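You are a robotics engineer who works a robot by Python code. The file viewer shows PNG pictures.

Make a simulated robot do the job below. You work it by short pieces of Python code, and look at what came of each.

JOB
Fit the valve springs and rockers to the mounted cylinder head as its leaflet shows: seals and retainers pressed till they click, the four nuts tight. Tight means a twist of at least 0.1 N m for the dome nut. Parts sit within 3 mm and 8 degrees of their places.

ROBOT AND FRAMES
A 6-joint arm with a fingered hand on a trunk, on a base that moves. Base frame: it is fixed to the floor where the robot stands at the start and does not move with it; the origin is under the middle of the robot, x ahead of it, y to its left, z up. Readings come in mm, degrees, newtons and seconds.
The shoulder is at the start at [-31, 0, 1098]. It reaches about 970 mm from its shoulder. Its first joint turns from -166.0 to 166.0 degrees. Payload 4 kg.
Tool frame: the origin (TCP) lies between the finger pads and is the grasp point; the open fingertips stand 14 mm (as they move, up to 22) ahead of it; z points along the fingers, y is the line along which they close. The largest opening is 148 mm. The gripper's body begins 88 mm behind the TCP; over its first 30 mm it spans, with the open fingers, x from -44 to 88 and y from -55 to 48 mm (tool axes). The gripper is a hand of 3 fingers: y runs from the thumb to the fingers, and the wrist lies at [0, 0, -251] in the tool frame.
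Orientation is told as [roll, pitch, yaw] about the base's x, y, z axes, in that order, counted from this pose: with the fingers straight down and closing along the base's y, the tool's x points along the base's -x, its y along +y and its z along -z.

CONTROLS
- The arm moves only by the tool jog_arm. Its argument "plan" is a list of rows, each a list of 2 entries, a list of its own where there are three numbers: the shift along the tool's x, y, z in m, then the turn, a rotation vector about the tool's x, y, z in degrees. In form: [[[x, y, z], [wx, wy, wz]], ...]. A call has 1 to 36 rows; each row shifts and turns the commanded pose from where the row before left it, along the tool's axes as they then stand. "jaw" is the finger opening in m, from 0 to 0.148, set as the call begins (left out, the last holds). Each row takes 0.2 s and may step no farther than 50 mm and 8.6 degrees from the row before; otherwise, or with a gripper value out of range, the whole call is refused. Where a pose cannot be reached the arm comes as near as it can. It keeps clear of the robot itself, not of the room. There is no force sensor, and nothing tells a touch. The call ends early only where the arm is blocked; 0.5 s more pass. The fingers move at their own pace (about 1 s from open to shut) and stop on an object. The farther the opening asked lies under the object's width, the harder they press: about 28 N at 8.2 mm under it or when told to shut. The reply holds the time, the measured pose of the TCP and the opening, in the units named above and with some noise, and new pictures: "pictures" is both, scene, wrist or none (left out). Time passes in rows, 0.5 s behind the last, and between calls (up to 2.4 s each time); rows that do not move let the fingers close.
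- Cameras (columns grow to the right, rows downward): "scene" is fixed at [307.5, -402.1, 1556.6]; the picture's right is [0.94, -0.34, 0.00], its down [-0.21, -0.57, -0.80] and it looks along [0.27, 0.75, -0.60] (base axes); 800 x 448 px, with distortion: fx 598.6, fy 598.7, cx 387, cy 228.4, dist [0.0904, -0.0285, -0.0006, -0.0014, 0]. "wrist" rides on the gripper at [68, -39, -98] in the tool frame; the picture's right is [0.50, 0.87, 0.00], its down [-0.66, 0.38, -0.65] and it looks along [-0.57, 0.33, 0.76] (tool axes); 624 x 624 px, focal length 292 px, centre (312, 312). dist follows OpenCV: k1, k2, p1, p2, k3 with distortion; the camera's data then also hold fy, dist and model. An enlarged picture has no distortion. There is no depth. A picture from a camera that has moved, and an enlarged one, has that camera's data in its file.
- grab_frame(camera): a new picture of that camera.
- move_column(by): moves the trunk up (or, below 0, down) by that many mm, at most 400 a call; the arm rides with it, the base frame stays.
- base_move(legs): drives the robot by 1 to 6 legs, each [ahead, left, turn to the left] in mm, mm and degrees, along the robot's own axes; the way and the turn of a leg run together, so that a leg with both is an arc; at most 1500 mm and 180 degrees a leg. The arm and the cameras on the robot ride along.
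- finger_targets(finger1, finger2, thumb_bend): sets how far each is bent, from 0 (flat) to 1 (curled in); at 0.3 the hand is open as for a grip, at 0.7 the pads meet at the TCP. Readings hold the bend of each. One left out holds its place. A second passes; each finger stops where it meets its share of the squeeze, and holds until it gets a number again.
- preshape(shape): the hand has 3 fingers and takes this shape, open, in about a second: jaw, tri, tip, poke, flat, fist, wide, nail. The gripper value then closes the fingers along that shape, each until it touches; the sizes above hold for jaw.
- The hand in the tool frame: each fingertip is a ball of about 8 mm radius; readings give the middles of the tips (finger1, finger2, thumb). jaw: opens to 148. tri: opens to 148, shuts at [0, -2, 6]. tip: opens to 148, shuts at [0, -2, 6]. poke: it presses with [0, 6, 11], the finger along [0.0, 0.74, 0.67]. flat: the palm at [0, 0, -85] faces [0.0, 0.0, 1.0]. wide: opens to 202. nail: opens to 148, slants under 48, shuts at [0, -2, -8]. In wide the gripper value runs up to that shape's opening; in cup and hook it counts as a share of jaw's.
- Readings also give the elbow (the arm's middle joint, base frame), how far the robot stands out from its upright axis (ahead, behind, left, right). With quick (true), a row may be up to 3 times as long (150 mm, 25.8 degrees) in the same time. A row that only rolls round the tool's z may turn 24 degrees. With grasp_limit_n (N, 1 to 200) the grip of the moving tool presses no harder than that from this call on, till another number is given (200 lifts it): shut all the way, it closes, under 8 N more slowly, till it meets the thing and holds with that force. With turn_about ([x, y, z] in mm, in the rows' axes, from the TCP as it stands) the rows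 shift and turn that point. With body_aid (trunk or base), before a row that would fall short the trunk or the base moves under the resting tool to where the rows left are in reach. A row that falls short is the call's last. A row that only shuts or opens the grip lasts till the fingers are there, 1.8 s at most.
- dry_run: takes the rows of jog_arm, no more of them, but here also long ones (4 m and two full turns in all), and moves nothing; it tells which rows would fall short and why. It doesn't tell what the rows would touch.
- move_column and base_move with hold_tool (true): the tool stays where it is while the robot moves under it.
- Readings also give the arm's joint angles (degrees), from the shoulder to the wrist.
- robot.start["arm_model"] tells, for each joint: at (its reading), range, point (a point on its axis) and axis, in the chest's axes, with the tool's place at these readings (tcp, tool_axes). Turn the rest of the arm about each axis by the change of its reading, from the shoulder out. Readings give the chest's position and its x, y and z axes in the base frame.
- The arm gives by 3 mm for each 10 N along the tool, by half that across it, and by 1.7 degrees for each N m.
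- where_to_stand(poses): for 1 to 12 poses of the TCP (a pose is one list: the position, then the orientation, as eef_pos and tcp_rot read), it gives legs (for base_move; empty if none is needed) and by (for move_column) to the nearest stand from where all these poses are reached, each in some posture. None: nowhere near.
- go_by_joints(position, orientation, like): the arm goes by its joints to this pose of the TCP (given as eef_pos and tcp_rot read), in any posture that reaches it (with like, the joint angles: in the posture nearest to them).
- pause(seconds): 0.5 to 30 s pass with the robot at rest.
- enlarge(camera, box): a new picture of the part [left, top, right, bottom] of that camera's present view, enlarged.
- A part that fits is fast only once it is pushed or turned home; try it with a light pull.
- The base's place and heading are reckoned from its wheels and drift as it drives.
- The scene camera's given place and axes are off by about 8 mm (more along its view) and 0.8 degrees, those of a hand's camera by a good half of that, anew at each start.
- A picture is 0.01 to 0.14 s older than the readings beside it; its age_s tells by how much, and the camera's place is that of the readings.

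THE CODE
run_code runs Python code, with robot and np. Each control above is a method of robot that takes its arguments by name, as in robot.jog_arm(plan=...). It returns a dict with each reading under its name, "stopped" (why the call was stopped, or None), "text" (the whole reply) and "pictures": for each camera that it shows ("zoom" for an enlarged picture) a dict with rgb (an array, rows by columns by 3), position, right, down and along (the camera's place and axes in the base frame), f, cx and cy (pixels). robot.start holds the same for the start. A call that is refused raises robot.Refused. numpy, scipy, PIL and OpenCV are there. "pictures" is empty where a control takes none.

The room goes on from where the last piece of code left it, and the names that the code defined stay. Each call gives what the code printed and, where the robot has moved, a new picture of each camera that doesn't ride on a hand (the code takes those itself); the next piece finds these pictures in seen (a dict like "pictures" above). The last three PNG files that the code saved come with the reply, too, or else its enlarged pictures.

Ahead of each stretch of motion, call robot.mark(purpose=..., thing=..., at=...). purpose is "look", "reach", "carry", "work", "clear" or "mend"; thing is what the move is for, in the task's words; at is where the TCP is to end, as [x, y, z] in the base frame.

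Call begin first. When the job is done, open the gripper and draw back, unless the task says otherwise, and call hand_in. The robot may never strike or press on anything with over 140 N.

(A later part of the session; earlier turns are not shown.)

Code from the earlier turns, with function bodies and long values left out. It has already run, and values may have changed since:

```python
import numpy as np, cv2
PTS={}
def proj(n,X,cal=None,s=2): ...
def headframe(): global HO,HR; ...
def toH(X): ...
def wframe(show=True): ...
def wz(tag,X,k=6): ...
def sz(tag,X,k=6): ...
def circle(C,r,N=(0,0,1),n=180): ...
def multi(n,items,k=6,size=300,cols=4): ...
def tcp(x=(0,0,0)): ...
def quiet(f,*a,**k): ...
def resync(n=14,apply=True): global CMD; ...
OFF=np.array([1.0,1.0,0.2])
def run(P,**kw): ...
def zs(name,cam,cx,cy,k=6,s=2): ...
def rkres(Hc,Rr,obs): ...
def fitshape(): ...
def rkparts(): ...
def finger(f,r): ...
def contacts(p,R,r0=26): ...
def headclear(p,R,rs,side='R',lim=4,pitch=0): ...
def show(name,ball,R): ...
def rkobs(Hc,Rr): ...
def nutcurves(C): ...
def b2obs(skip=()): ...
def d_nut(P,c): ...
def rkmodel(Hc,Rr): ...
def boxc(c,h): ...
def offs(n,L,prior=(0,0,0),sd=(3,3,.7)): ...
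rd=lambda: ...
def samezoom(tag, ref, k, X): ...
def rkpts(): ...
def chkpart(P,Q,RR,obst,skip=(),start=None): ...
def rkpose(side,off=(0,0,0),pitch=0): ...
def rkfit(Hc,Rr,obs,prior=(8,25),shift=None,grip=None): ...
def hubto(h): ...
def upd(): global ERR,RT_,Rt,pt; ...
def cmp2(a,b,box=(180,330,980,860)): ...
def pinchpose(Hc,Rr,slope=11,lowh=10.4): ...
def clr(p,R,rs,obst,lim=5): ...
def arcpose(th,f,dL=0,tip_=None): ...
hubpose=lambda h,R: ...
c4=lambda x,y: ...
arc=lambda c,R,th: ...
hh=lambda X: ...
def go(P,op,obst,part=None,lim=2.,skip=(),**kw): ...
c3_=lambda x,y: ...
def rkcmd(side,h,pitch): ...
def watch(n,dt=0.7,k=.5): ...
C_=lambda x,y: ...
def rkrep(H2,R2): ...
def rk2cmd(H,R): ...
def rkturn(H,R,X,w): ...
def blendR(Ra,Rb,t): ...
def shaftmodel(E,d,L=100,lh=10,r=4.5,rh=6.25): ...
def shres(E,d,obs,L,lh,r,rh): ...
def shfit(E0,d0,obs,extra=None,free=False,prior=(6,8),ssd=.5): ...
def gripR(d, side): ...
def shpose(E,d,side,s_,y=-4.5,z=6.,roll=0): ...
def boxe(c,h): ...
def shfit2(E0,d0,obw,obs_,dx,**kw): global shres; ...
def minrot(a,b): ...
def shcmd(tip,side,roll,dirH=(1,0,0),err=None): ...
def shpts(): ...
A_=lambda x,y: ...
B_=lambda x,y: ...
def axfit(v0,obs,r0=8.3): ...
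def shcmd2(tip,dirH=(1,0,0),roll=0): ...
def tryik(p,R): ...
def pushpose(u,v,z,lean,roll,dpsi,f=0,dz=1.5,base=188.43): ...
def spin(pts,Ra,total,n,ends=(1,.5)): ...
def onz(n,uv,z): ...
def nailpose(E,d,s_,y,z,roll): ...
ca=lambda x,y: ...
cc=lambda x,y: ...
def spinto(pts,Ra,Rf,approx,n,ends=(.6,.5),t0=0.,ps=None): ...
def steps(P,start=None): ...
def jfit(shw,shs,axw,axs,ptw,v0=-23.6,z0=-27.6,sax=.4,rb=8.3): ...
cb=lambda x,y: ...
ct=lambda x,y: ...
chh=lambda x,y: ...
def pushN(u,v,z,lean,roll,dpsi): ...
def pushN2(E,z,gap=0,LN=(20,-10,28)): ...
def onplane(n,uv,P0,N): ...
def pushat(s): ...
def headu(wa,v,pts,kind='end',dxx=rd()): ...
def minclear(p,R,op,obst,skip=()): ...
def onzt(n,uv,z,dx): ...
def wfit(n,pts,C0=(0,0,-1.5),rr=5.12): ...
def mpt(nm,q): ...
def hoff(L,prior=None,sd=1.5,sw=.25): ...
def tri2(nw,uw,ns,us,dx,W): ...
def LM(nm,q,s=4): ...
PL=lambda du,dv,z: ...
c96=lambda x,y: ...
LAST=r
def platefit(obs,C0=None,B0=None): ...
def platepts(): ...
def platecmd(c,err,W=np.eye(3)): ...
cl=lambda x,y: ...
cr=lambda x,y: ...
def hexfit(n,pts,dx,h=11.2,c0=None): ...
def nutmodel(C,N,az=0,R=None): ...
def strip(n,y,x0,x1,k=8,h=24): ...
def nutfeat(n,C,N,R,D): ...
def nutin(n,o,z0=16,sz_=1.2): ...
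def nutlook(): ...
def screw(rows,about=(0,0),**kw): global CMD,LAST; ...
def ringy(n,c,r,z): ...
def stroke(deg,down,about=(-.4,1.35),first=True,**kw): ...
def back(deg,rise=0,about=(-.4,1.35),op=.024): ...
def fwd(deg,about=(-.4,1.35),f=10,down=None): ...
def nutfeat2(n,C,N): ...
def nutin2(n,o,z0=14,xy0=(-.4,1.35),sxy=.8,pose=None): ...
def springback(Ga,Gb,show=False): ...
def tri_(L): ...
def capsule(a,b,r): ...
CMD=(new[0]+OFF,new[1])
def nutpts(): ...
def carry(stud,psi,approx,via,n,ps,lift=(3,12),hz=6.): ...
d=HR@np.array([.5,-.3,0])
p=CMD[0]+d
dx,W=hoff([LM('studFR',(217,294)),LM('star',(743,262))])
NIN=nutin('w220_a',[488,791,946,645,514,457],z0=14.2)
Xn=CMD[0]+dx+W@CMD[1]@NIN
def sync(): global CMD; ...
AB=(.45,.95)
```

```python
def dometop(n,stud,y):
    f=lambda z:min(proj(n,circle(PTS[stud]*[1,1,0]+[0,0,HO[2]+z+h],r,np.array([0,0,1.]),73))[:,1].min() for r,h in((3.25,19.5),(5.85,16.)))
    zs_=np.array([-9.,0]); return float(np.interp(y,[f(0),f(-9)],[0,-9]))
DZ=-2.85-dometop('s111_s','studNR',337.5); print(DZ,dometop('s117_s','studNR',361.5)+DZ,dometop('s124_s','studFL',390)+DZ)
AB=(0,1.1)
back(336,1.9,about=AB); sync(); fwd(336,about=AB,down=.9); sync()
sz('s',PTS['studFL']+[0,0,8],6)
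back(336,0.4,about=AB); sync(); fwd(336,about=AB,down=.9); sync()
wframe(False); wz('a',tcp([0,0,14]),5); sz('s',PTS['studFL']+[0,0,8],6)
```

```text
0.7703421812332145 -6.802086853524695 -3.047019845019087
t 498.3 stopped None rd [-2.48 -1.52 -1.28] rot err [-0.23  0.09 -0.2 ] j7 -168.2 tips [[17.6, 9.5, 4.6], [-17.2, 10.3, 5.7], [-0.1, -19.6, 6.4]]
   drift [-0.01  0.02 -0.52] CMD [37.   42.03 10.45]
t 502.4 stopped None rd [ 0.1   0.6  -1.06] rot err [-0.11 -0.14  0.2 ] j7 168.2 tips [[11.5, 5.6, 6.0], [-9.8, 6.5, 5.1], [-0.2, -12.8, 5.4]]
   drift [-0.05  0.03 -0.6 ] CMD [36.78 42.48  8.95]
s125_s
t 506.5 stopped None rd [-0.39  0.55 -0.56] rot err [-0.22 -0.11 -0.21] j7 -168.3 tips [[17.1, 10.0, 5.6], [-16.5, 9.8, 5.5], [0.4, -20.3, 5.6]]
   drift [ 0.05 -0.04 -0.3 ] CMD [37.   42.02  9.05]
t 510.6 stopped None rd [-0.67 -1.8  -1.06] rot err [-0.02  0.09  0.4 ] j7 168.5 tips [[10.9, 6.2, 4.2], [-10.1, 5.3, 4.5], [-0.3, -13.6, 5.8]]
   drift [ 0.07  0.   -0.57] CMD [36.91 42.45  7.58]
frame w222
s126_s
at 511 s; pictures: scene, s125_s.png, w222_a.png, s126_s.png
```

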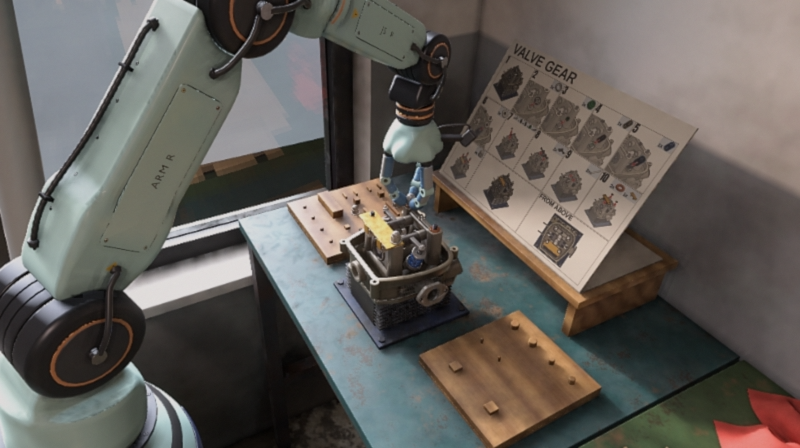

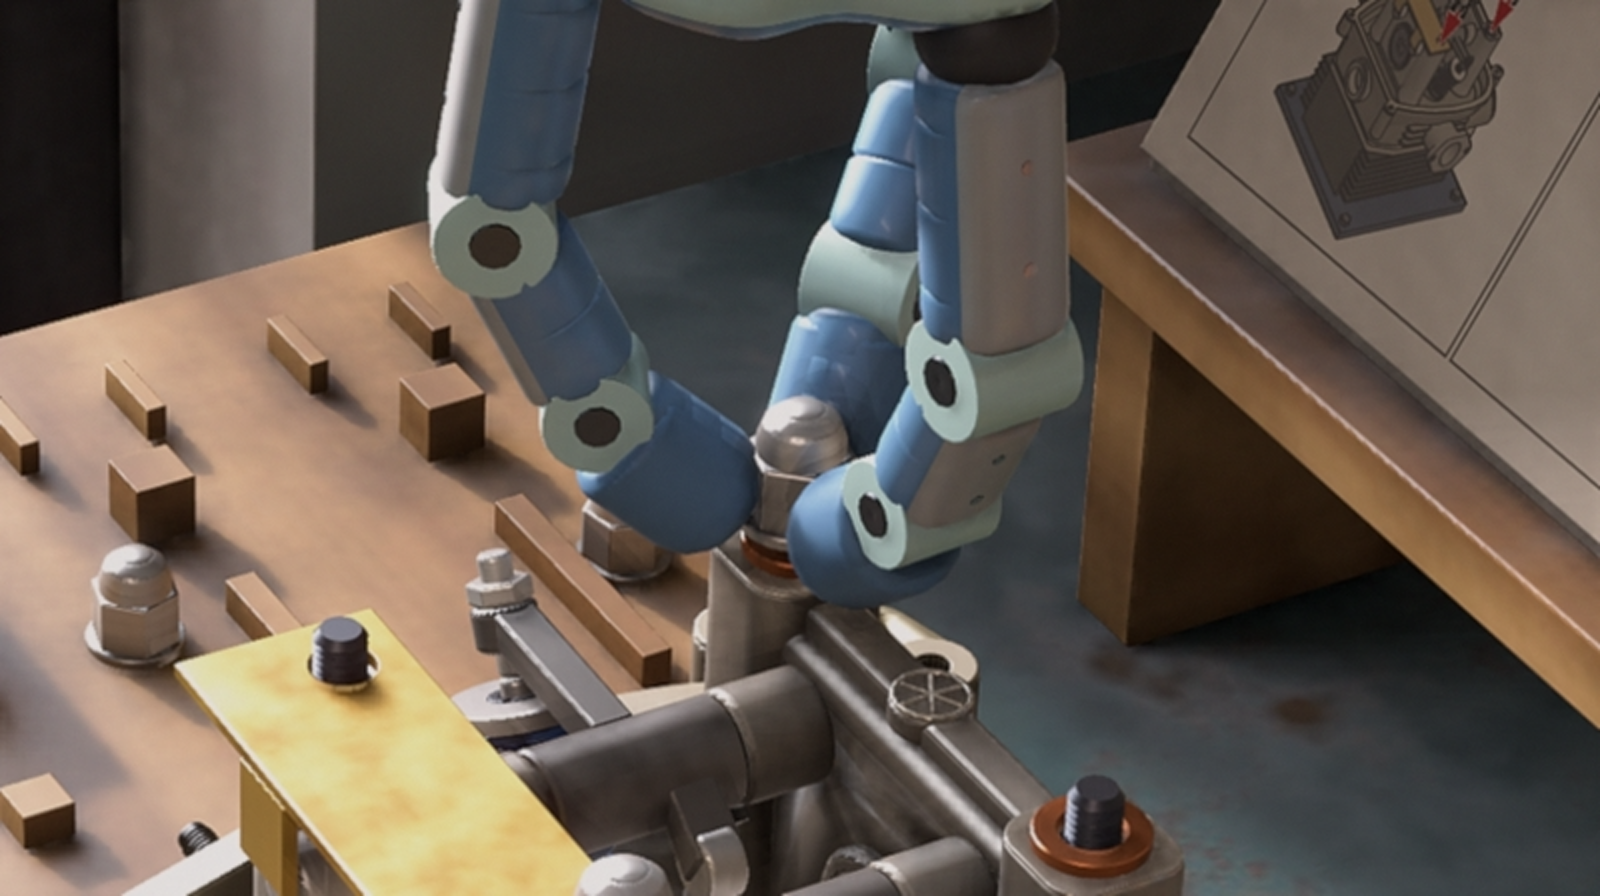

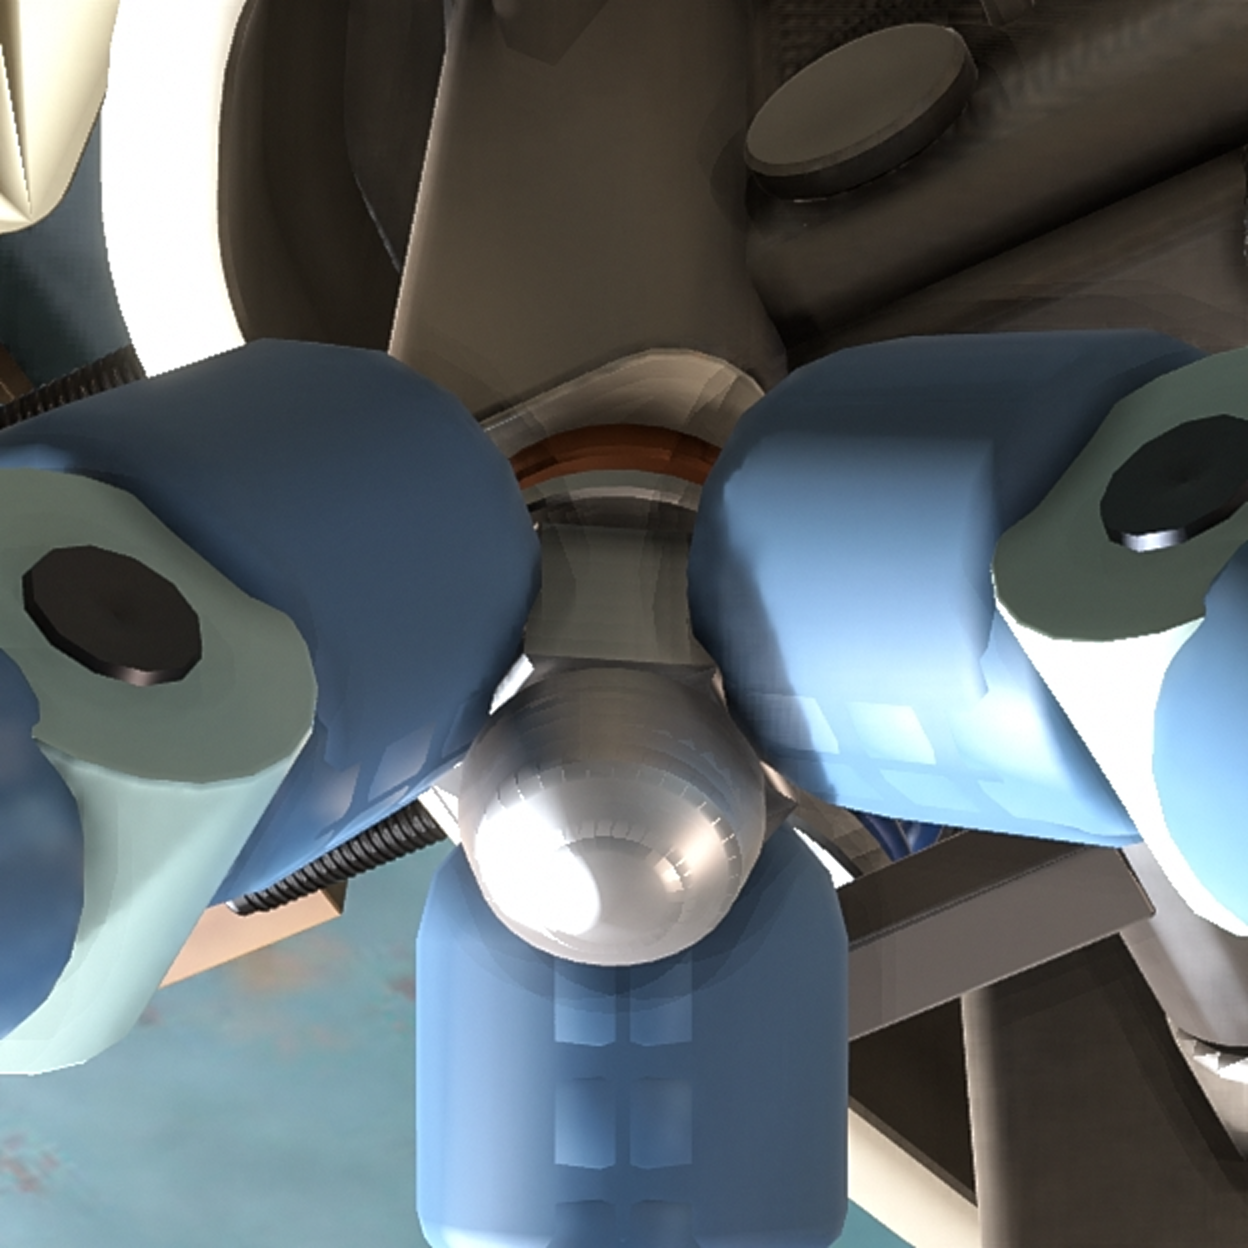

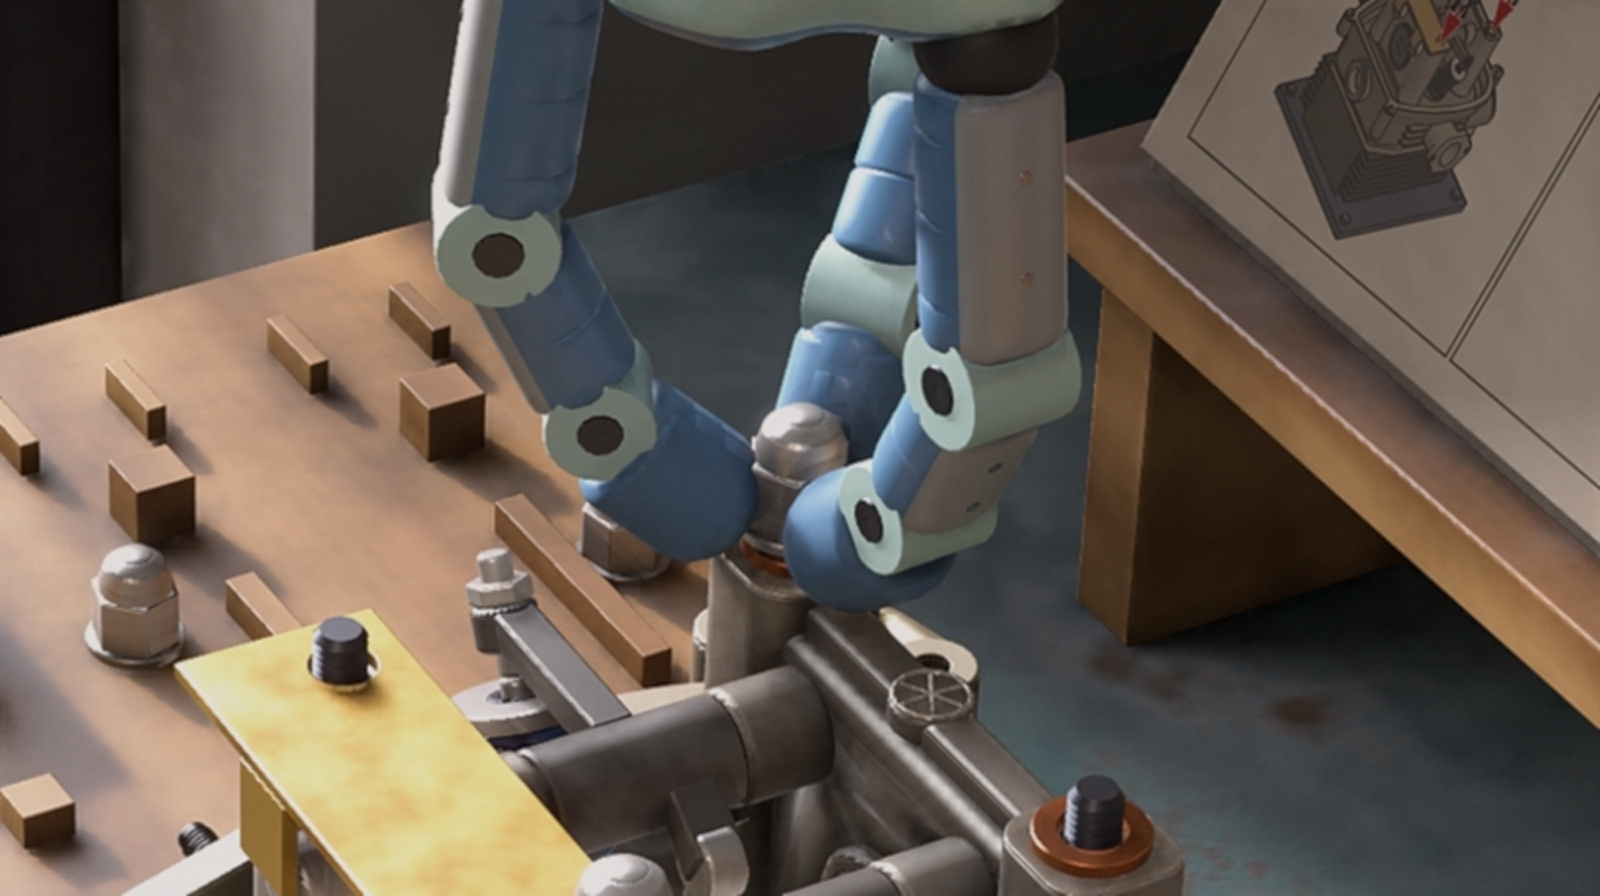

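```python
back(336,1.6,about=AB); sync()
wframe(False); wz('a',tcp([0,0,14]),5); sz('s',PTS['studFL']+[0,0,8],6)
print(dometop('s125_s','studFL',395.5)+DZ,dometop('s126_s','studFL',403)+DZ)
```

```text
t 514.9 stopped None rd [ 0.61  0.01 -1.19] rot err [ 0.1  -0.31 -0.2 ] j7 -168.1 tips [[18.1, 10.6, 5.8], [-17.2, 9.5, 5.7], [-0.2, -20.2, 6.2]]
   drift [-0.05 -0.01 -0.15] CMD [37.03 42.01  9.03]
frame w223
s127_s
-3.9893751713159142 -5.274405161720678
at 515 s; pictures: scene, w223_a.png, s127_s.png
```

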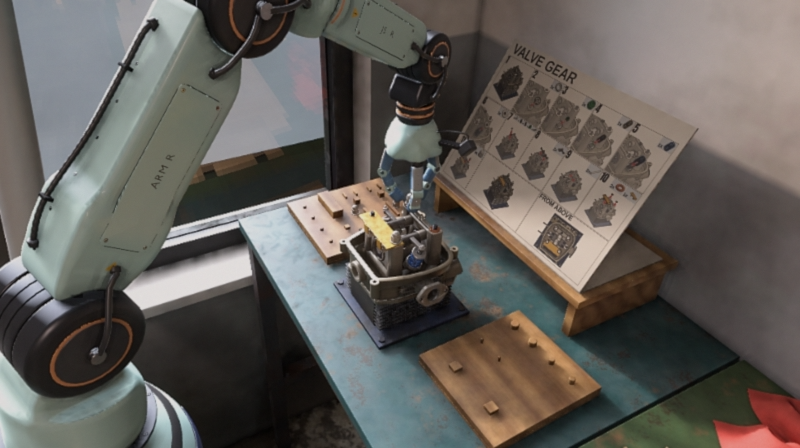

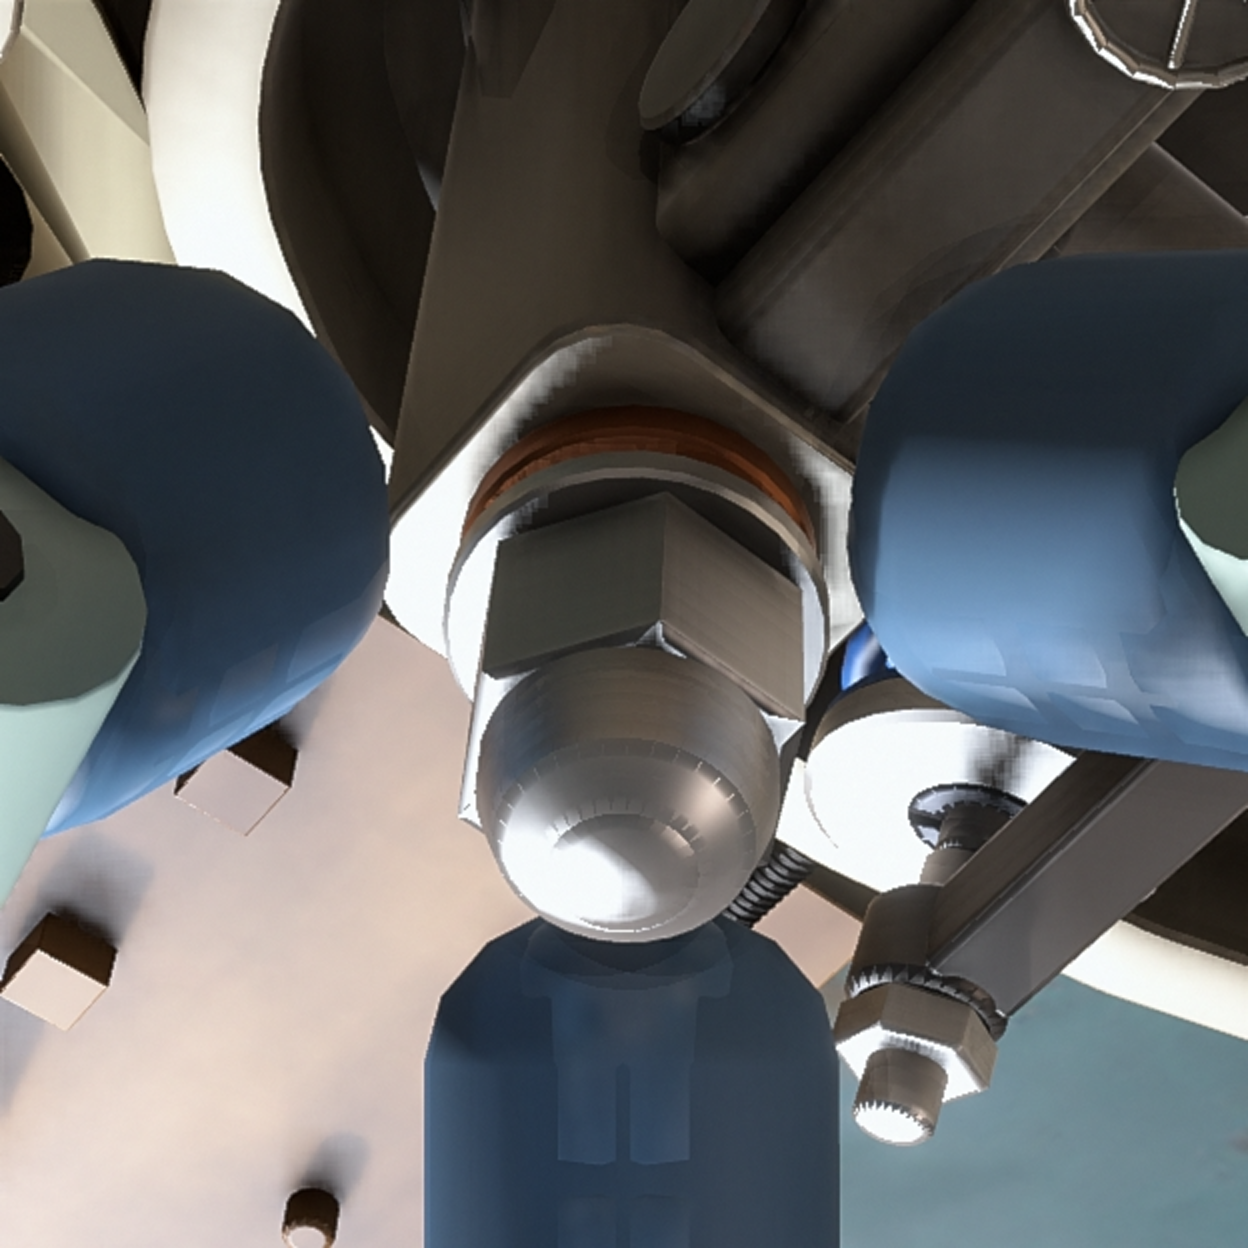

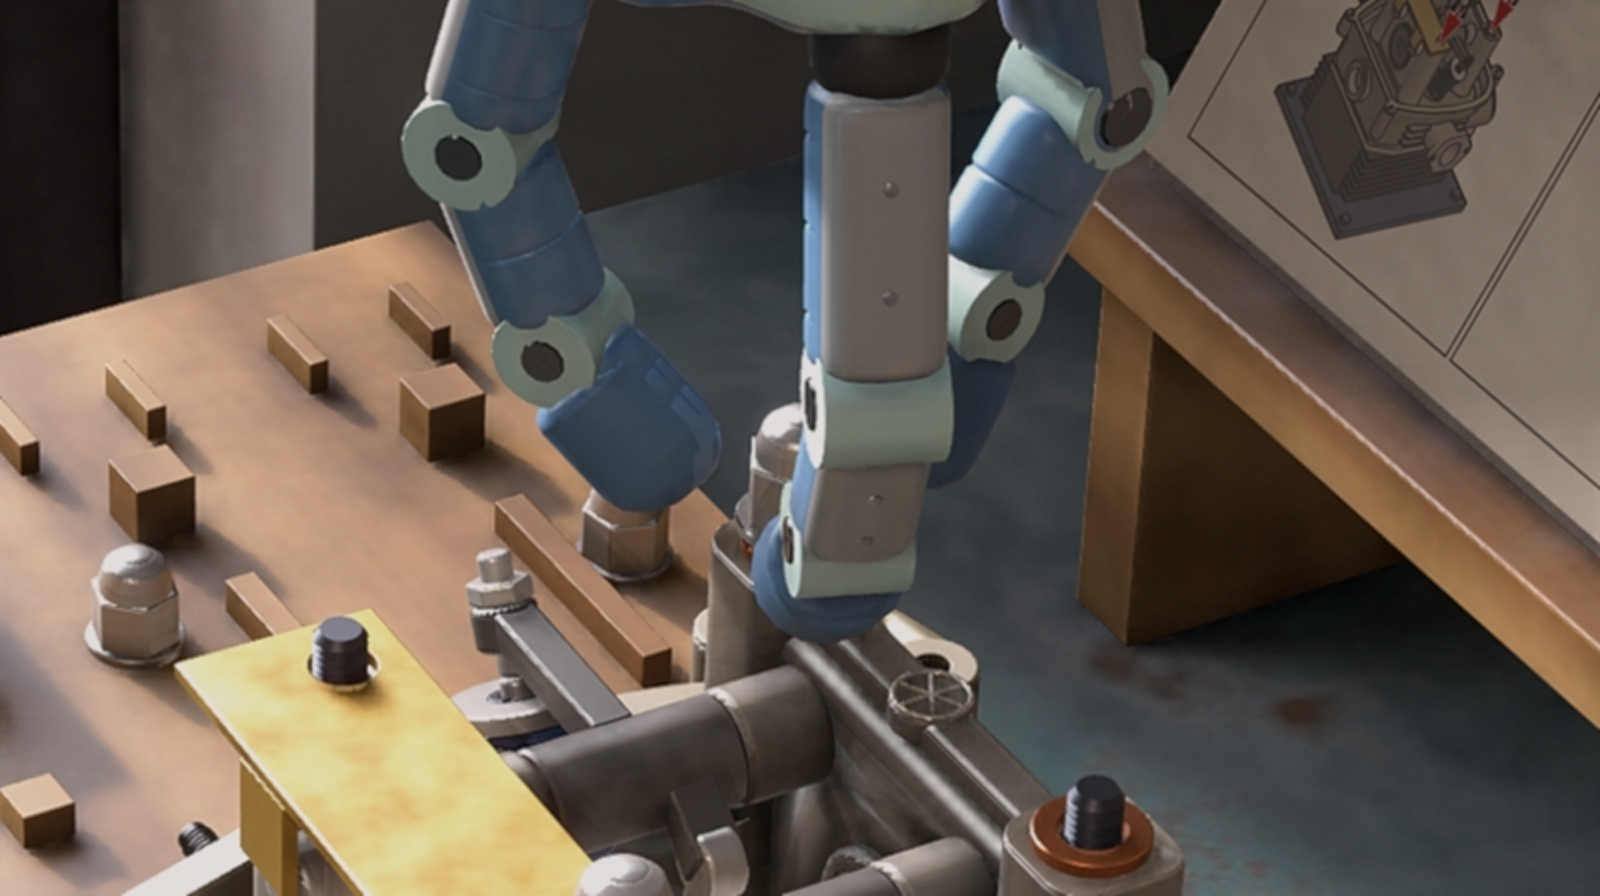

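```python
print(nutin2('w223_a',[476,780,942,443,830,451],z0=14))
fwd(336,about=AB,down=.8); sync()
wframe(False); wz('a',tcp([0,0,14]),5); sz('s',PTS['studFL']+[0,0,8],6)
```

```text
nut base in tool [ 0.05  0.66 14.61] sd [0.17 0.08 0.25] res [ 0.3  0.2 -1.8 -2.6  2.1  1.9]
[ 0.05  0.66 14.61]
t 518.9 stopped None rd [ 1.26  1.15 -1.54] rot err [-0.12  0.08  0.7 ] j7 168.7 tips [[11.6, 6.3, 5.7], [-10.8, 5.9, 4.5], [-0.2, -12.6, 6.5]]
   drift [ 0.03  0.06 -0.7 ] CMD [36.89 42.49  7.54]
frame w224
s128_s
at 519 s; pictures: scene, w224_a.png, s128_s.png
```

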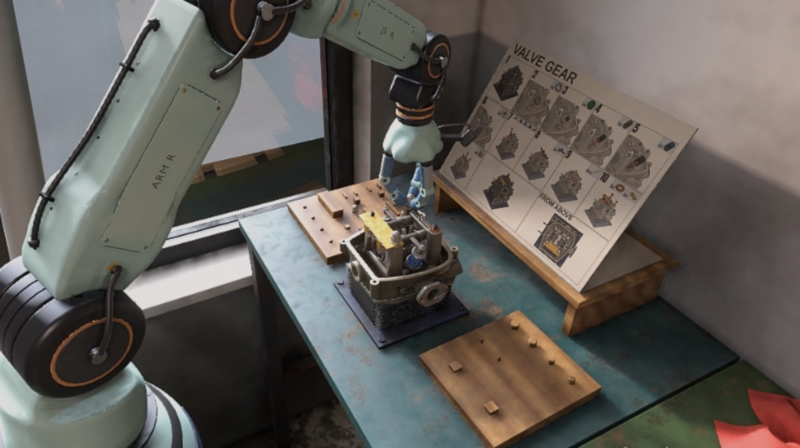

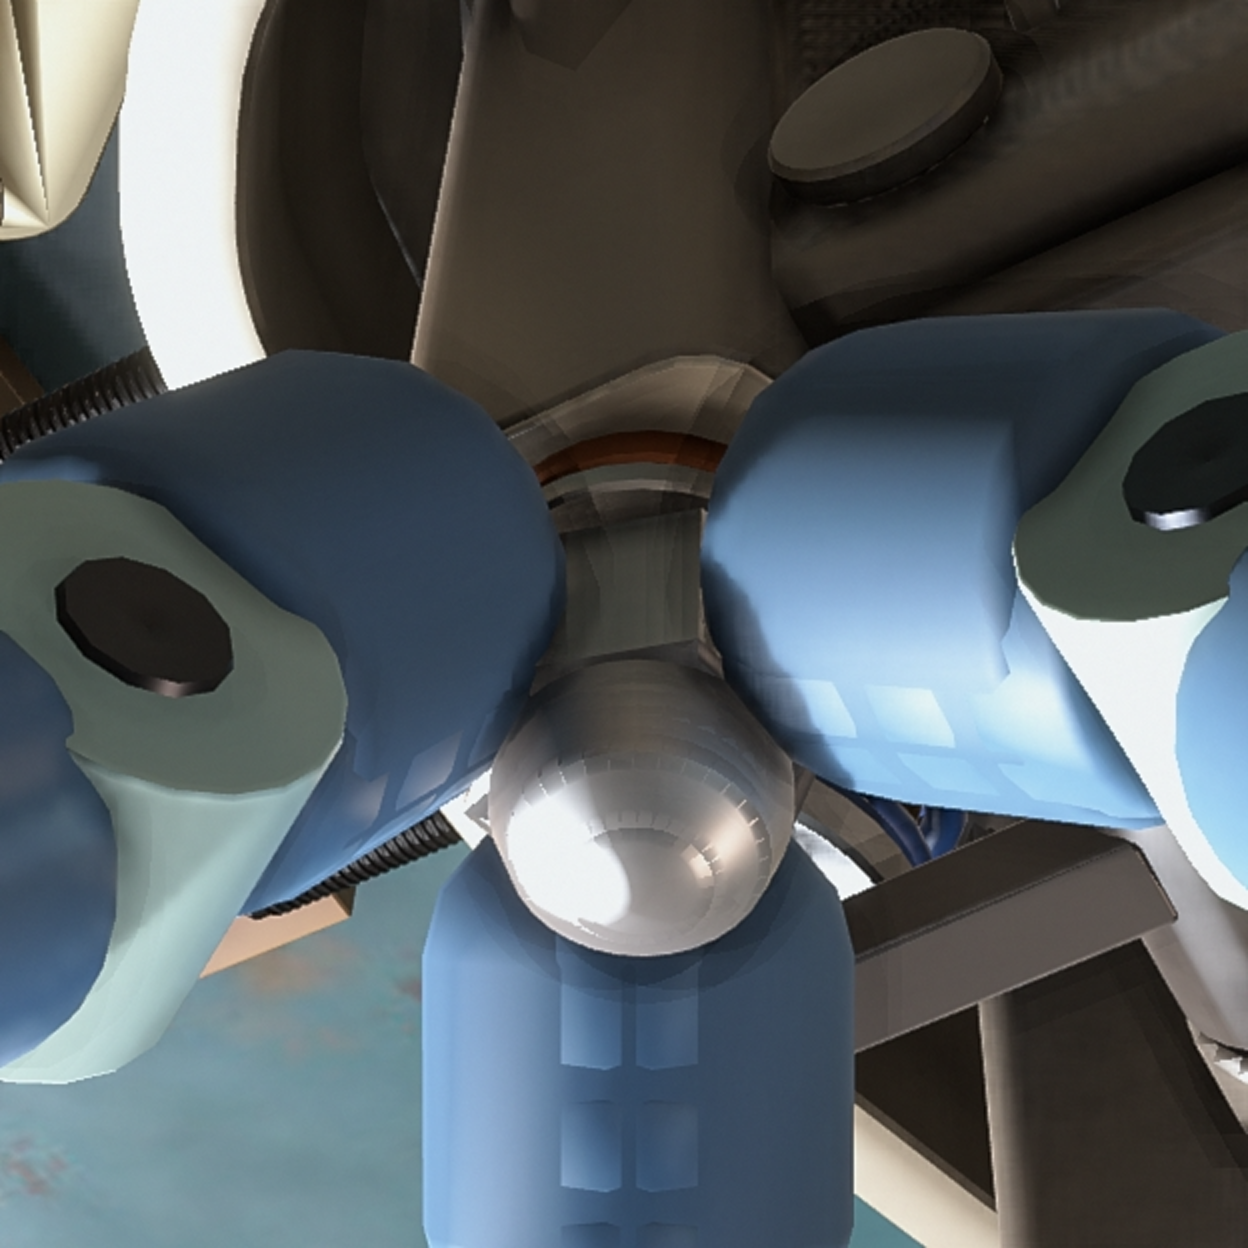

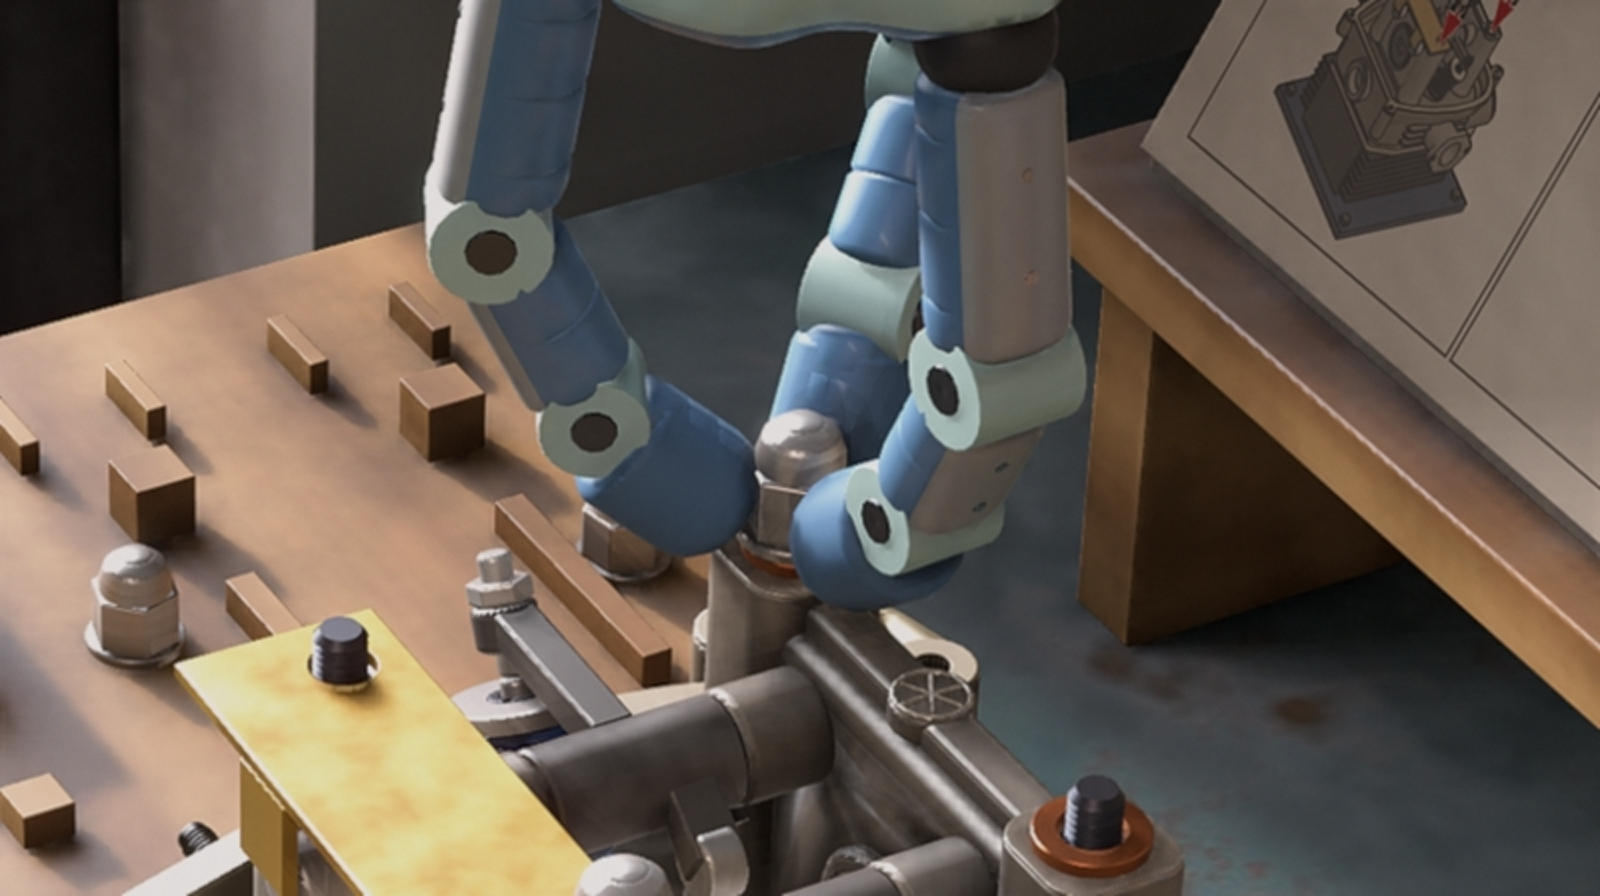

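```python
def defl():
    T=np.array(LAST['fingertips']); a=np.degrees(np.arctan2(T[:2,1],T[:2,0]))%360; a[0]=(a[0]+180)%360-180
    return float(90-a.mean())
back(312,1.2,about=AB); sync()
wframe(False); wz('b',tcp([0,0,14]),5)
fwd(120,about=AB,down=.3,f=26); print('bend',round(defl(),1))
wframe(False); wz('a',tcp([0,0,14]),5); sz('s',PTS['studFL']+[0,0,8],6)
```

```text
t 522.8 stopped None rd [ 0.88 -0.72 -0.45] rot err [-0.12  0.19 -0.4 ] j7 -144.1 tips [[17.4, 9.5, 5.8], [-17.1, 9.8, 4.8], [-0.3, -20.6, 5.7]]
   drift [-0.11  0.01  0.13] CMD [36.93 41.62  8.87]
frame w225
t 524.9 stopped None rd [ 2.55 -0.08 -1.68] rot err [-0.09 -0.27  0.19] j7 -23.6 tips [[9.7, 5.6, 5.2], [-8.6, 8.1, 5.8], [-0.1, -10.4, 5.1]]
bend 6.6
frame w226
s129_s
at 525 s; pictures: scene, w225_b.png, w226_a.png, s129_s.png
```

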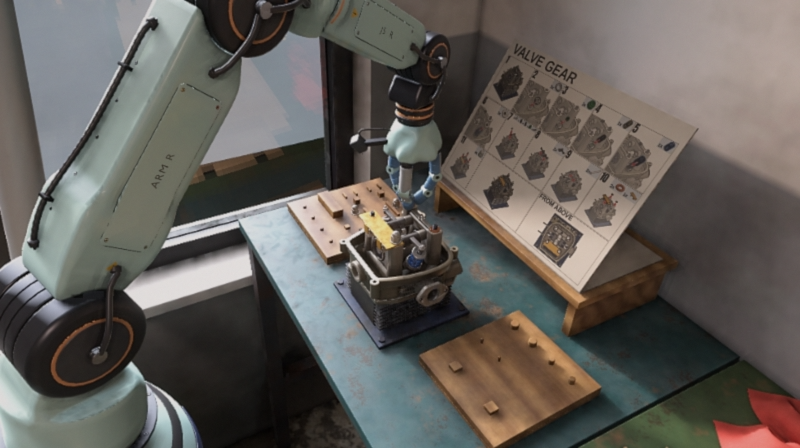

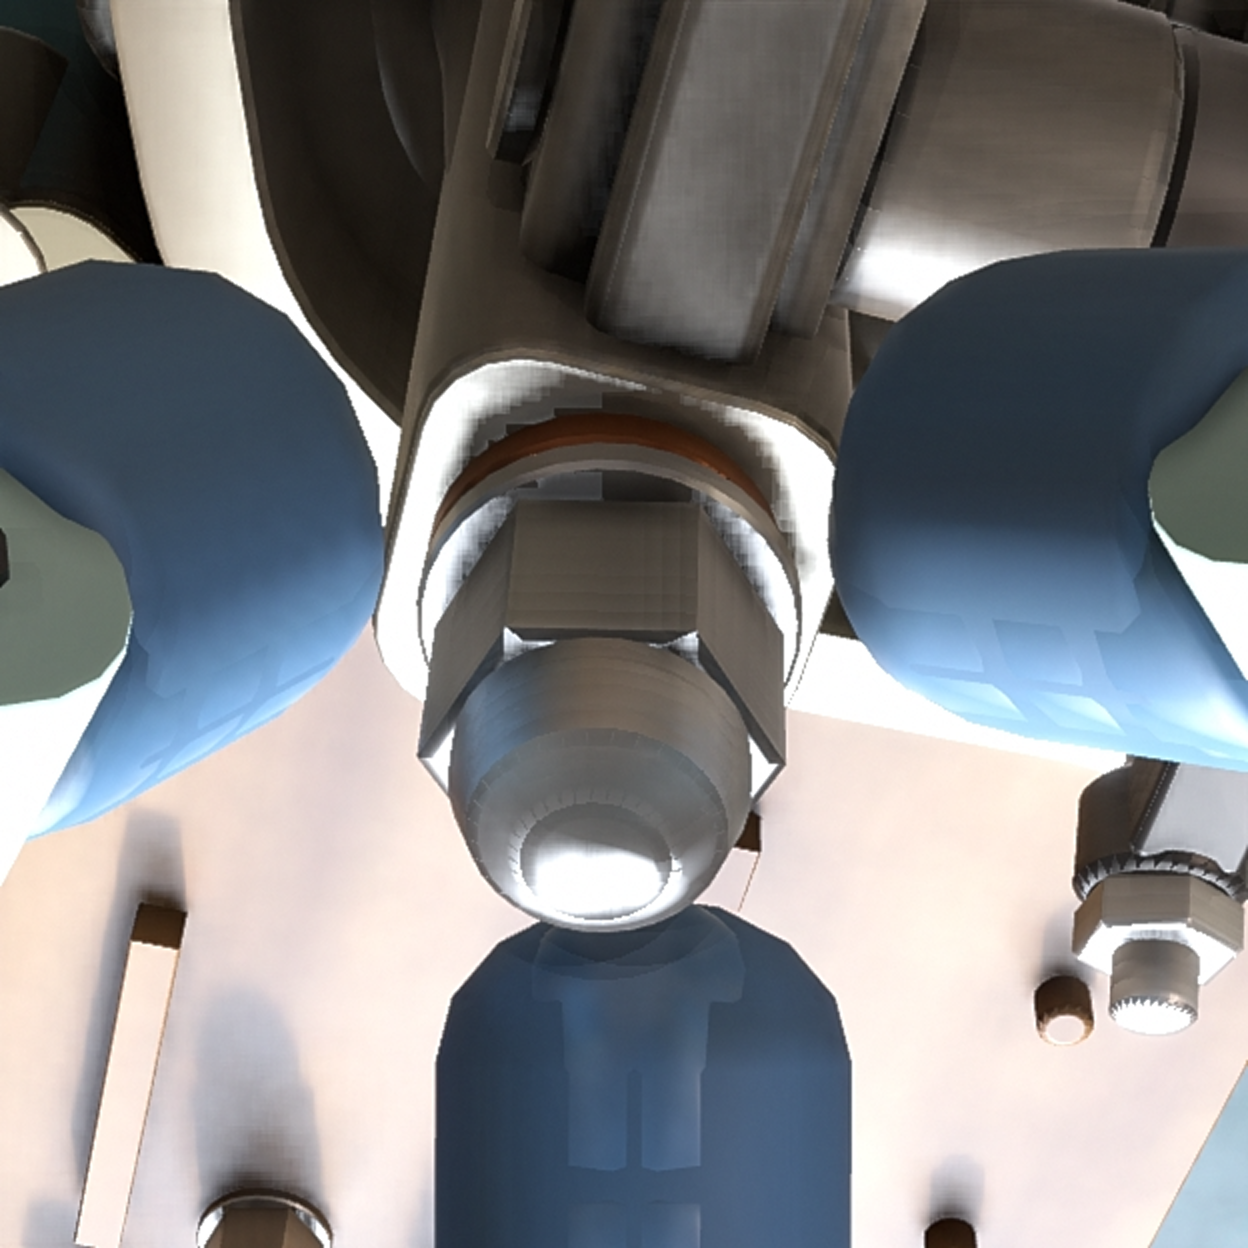

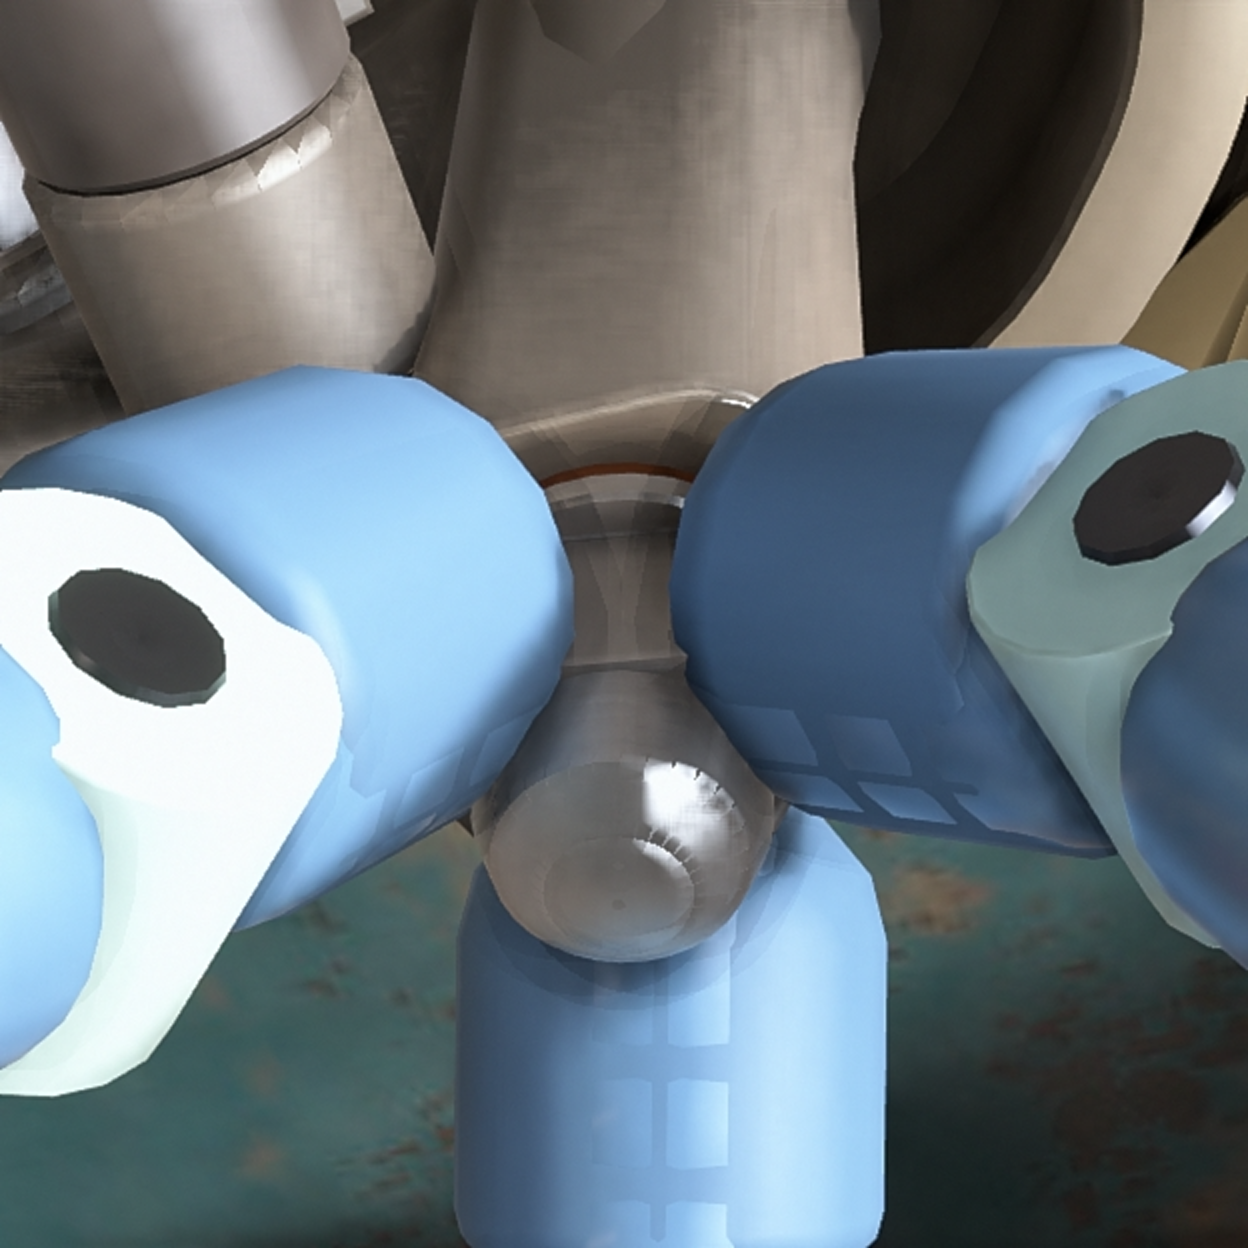

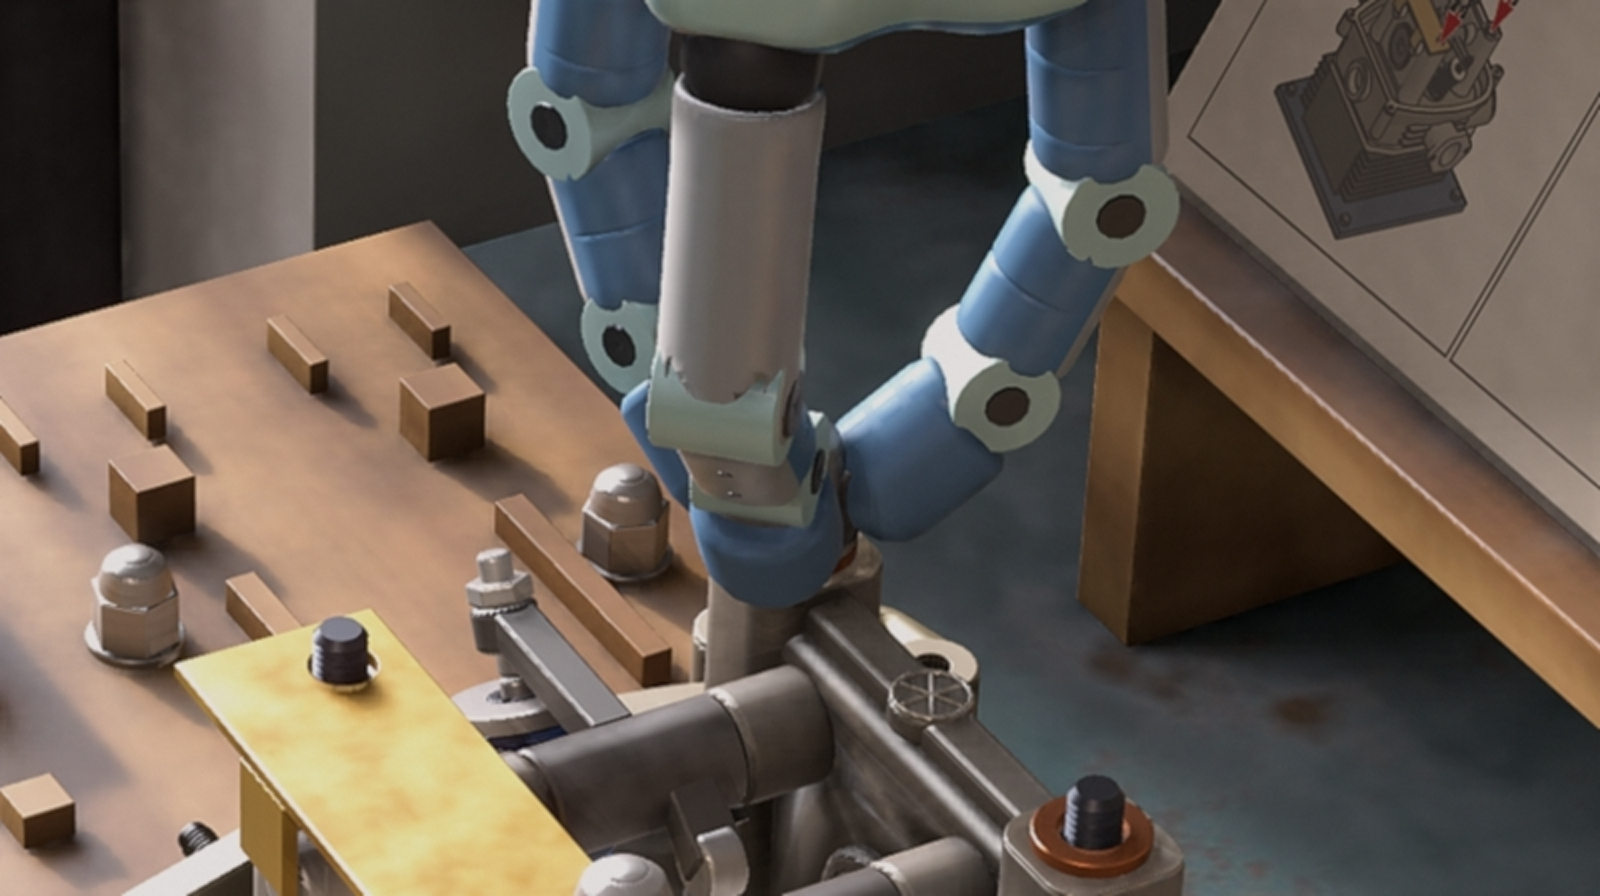

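```python
def grabs(n=3): return [robot.grab_frame(camera='wrist')['pictures']['wrist']['rgb'].astype(np.float32) for i in range(n)]
screw([(0,8),(0,8)],about=AB); print('bend',round(defl(),1))
wframe(False); wz('a',tcp([0,0,14]),5)
```

```text
t 525.7 stopped None rd [ 2.92 -0.45 -1.68] rot err [-0.08 -0.07  0.29] j7 -7.7 tips [[11.3, 4.3, 5.9], [-8.6, 8.1, 5.8], [-0.1, -10.4, 5.1]]
bend 11.2
frame w227
at 526 s; pictures: scene, w227_a.png
```

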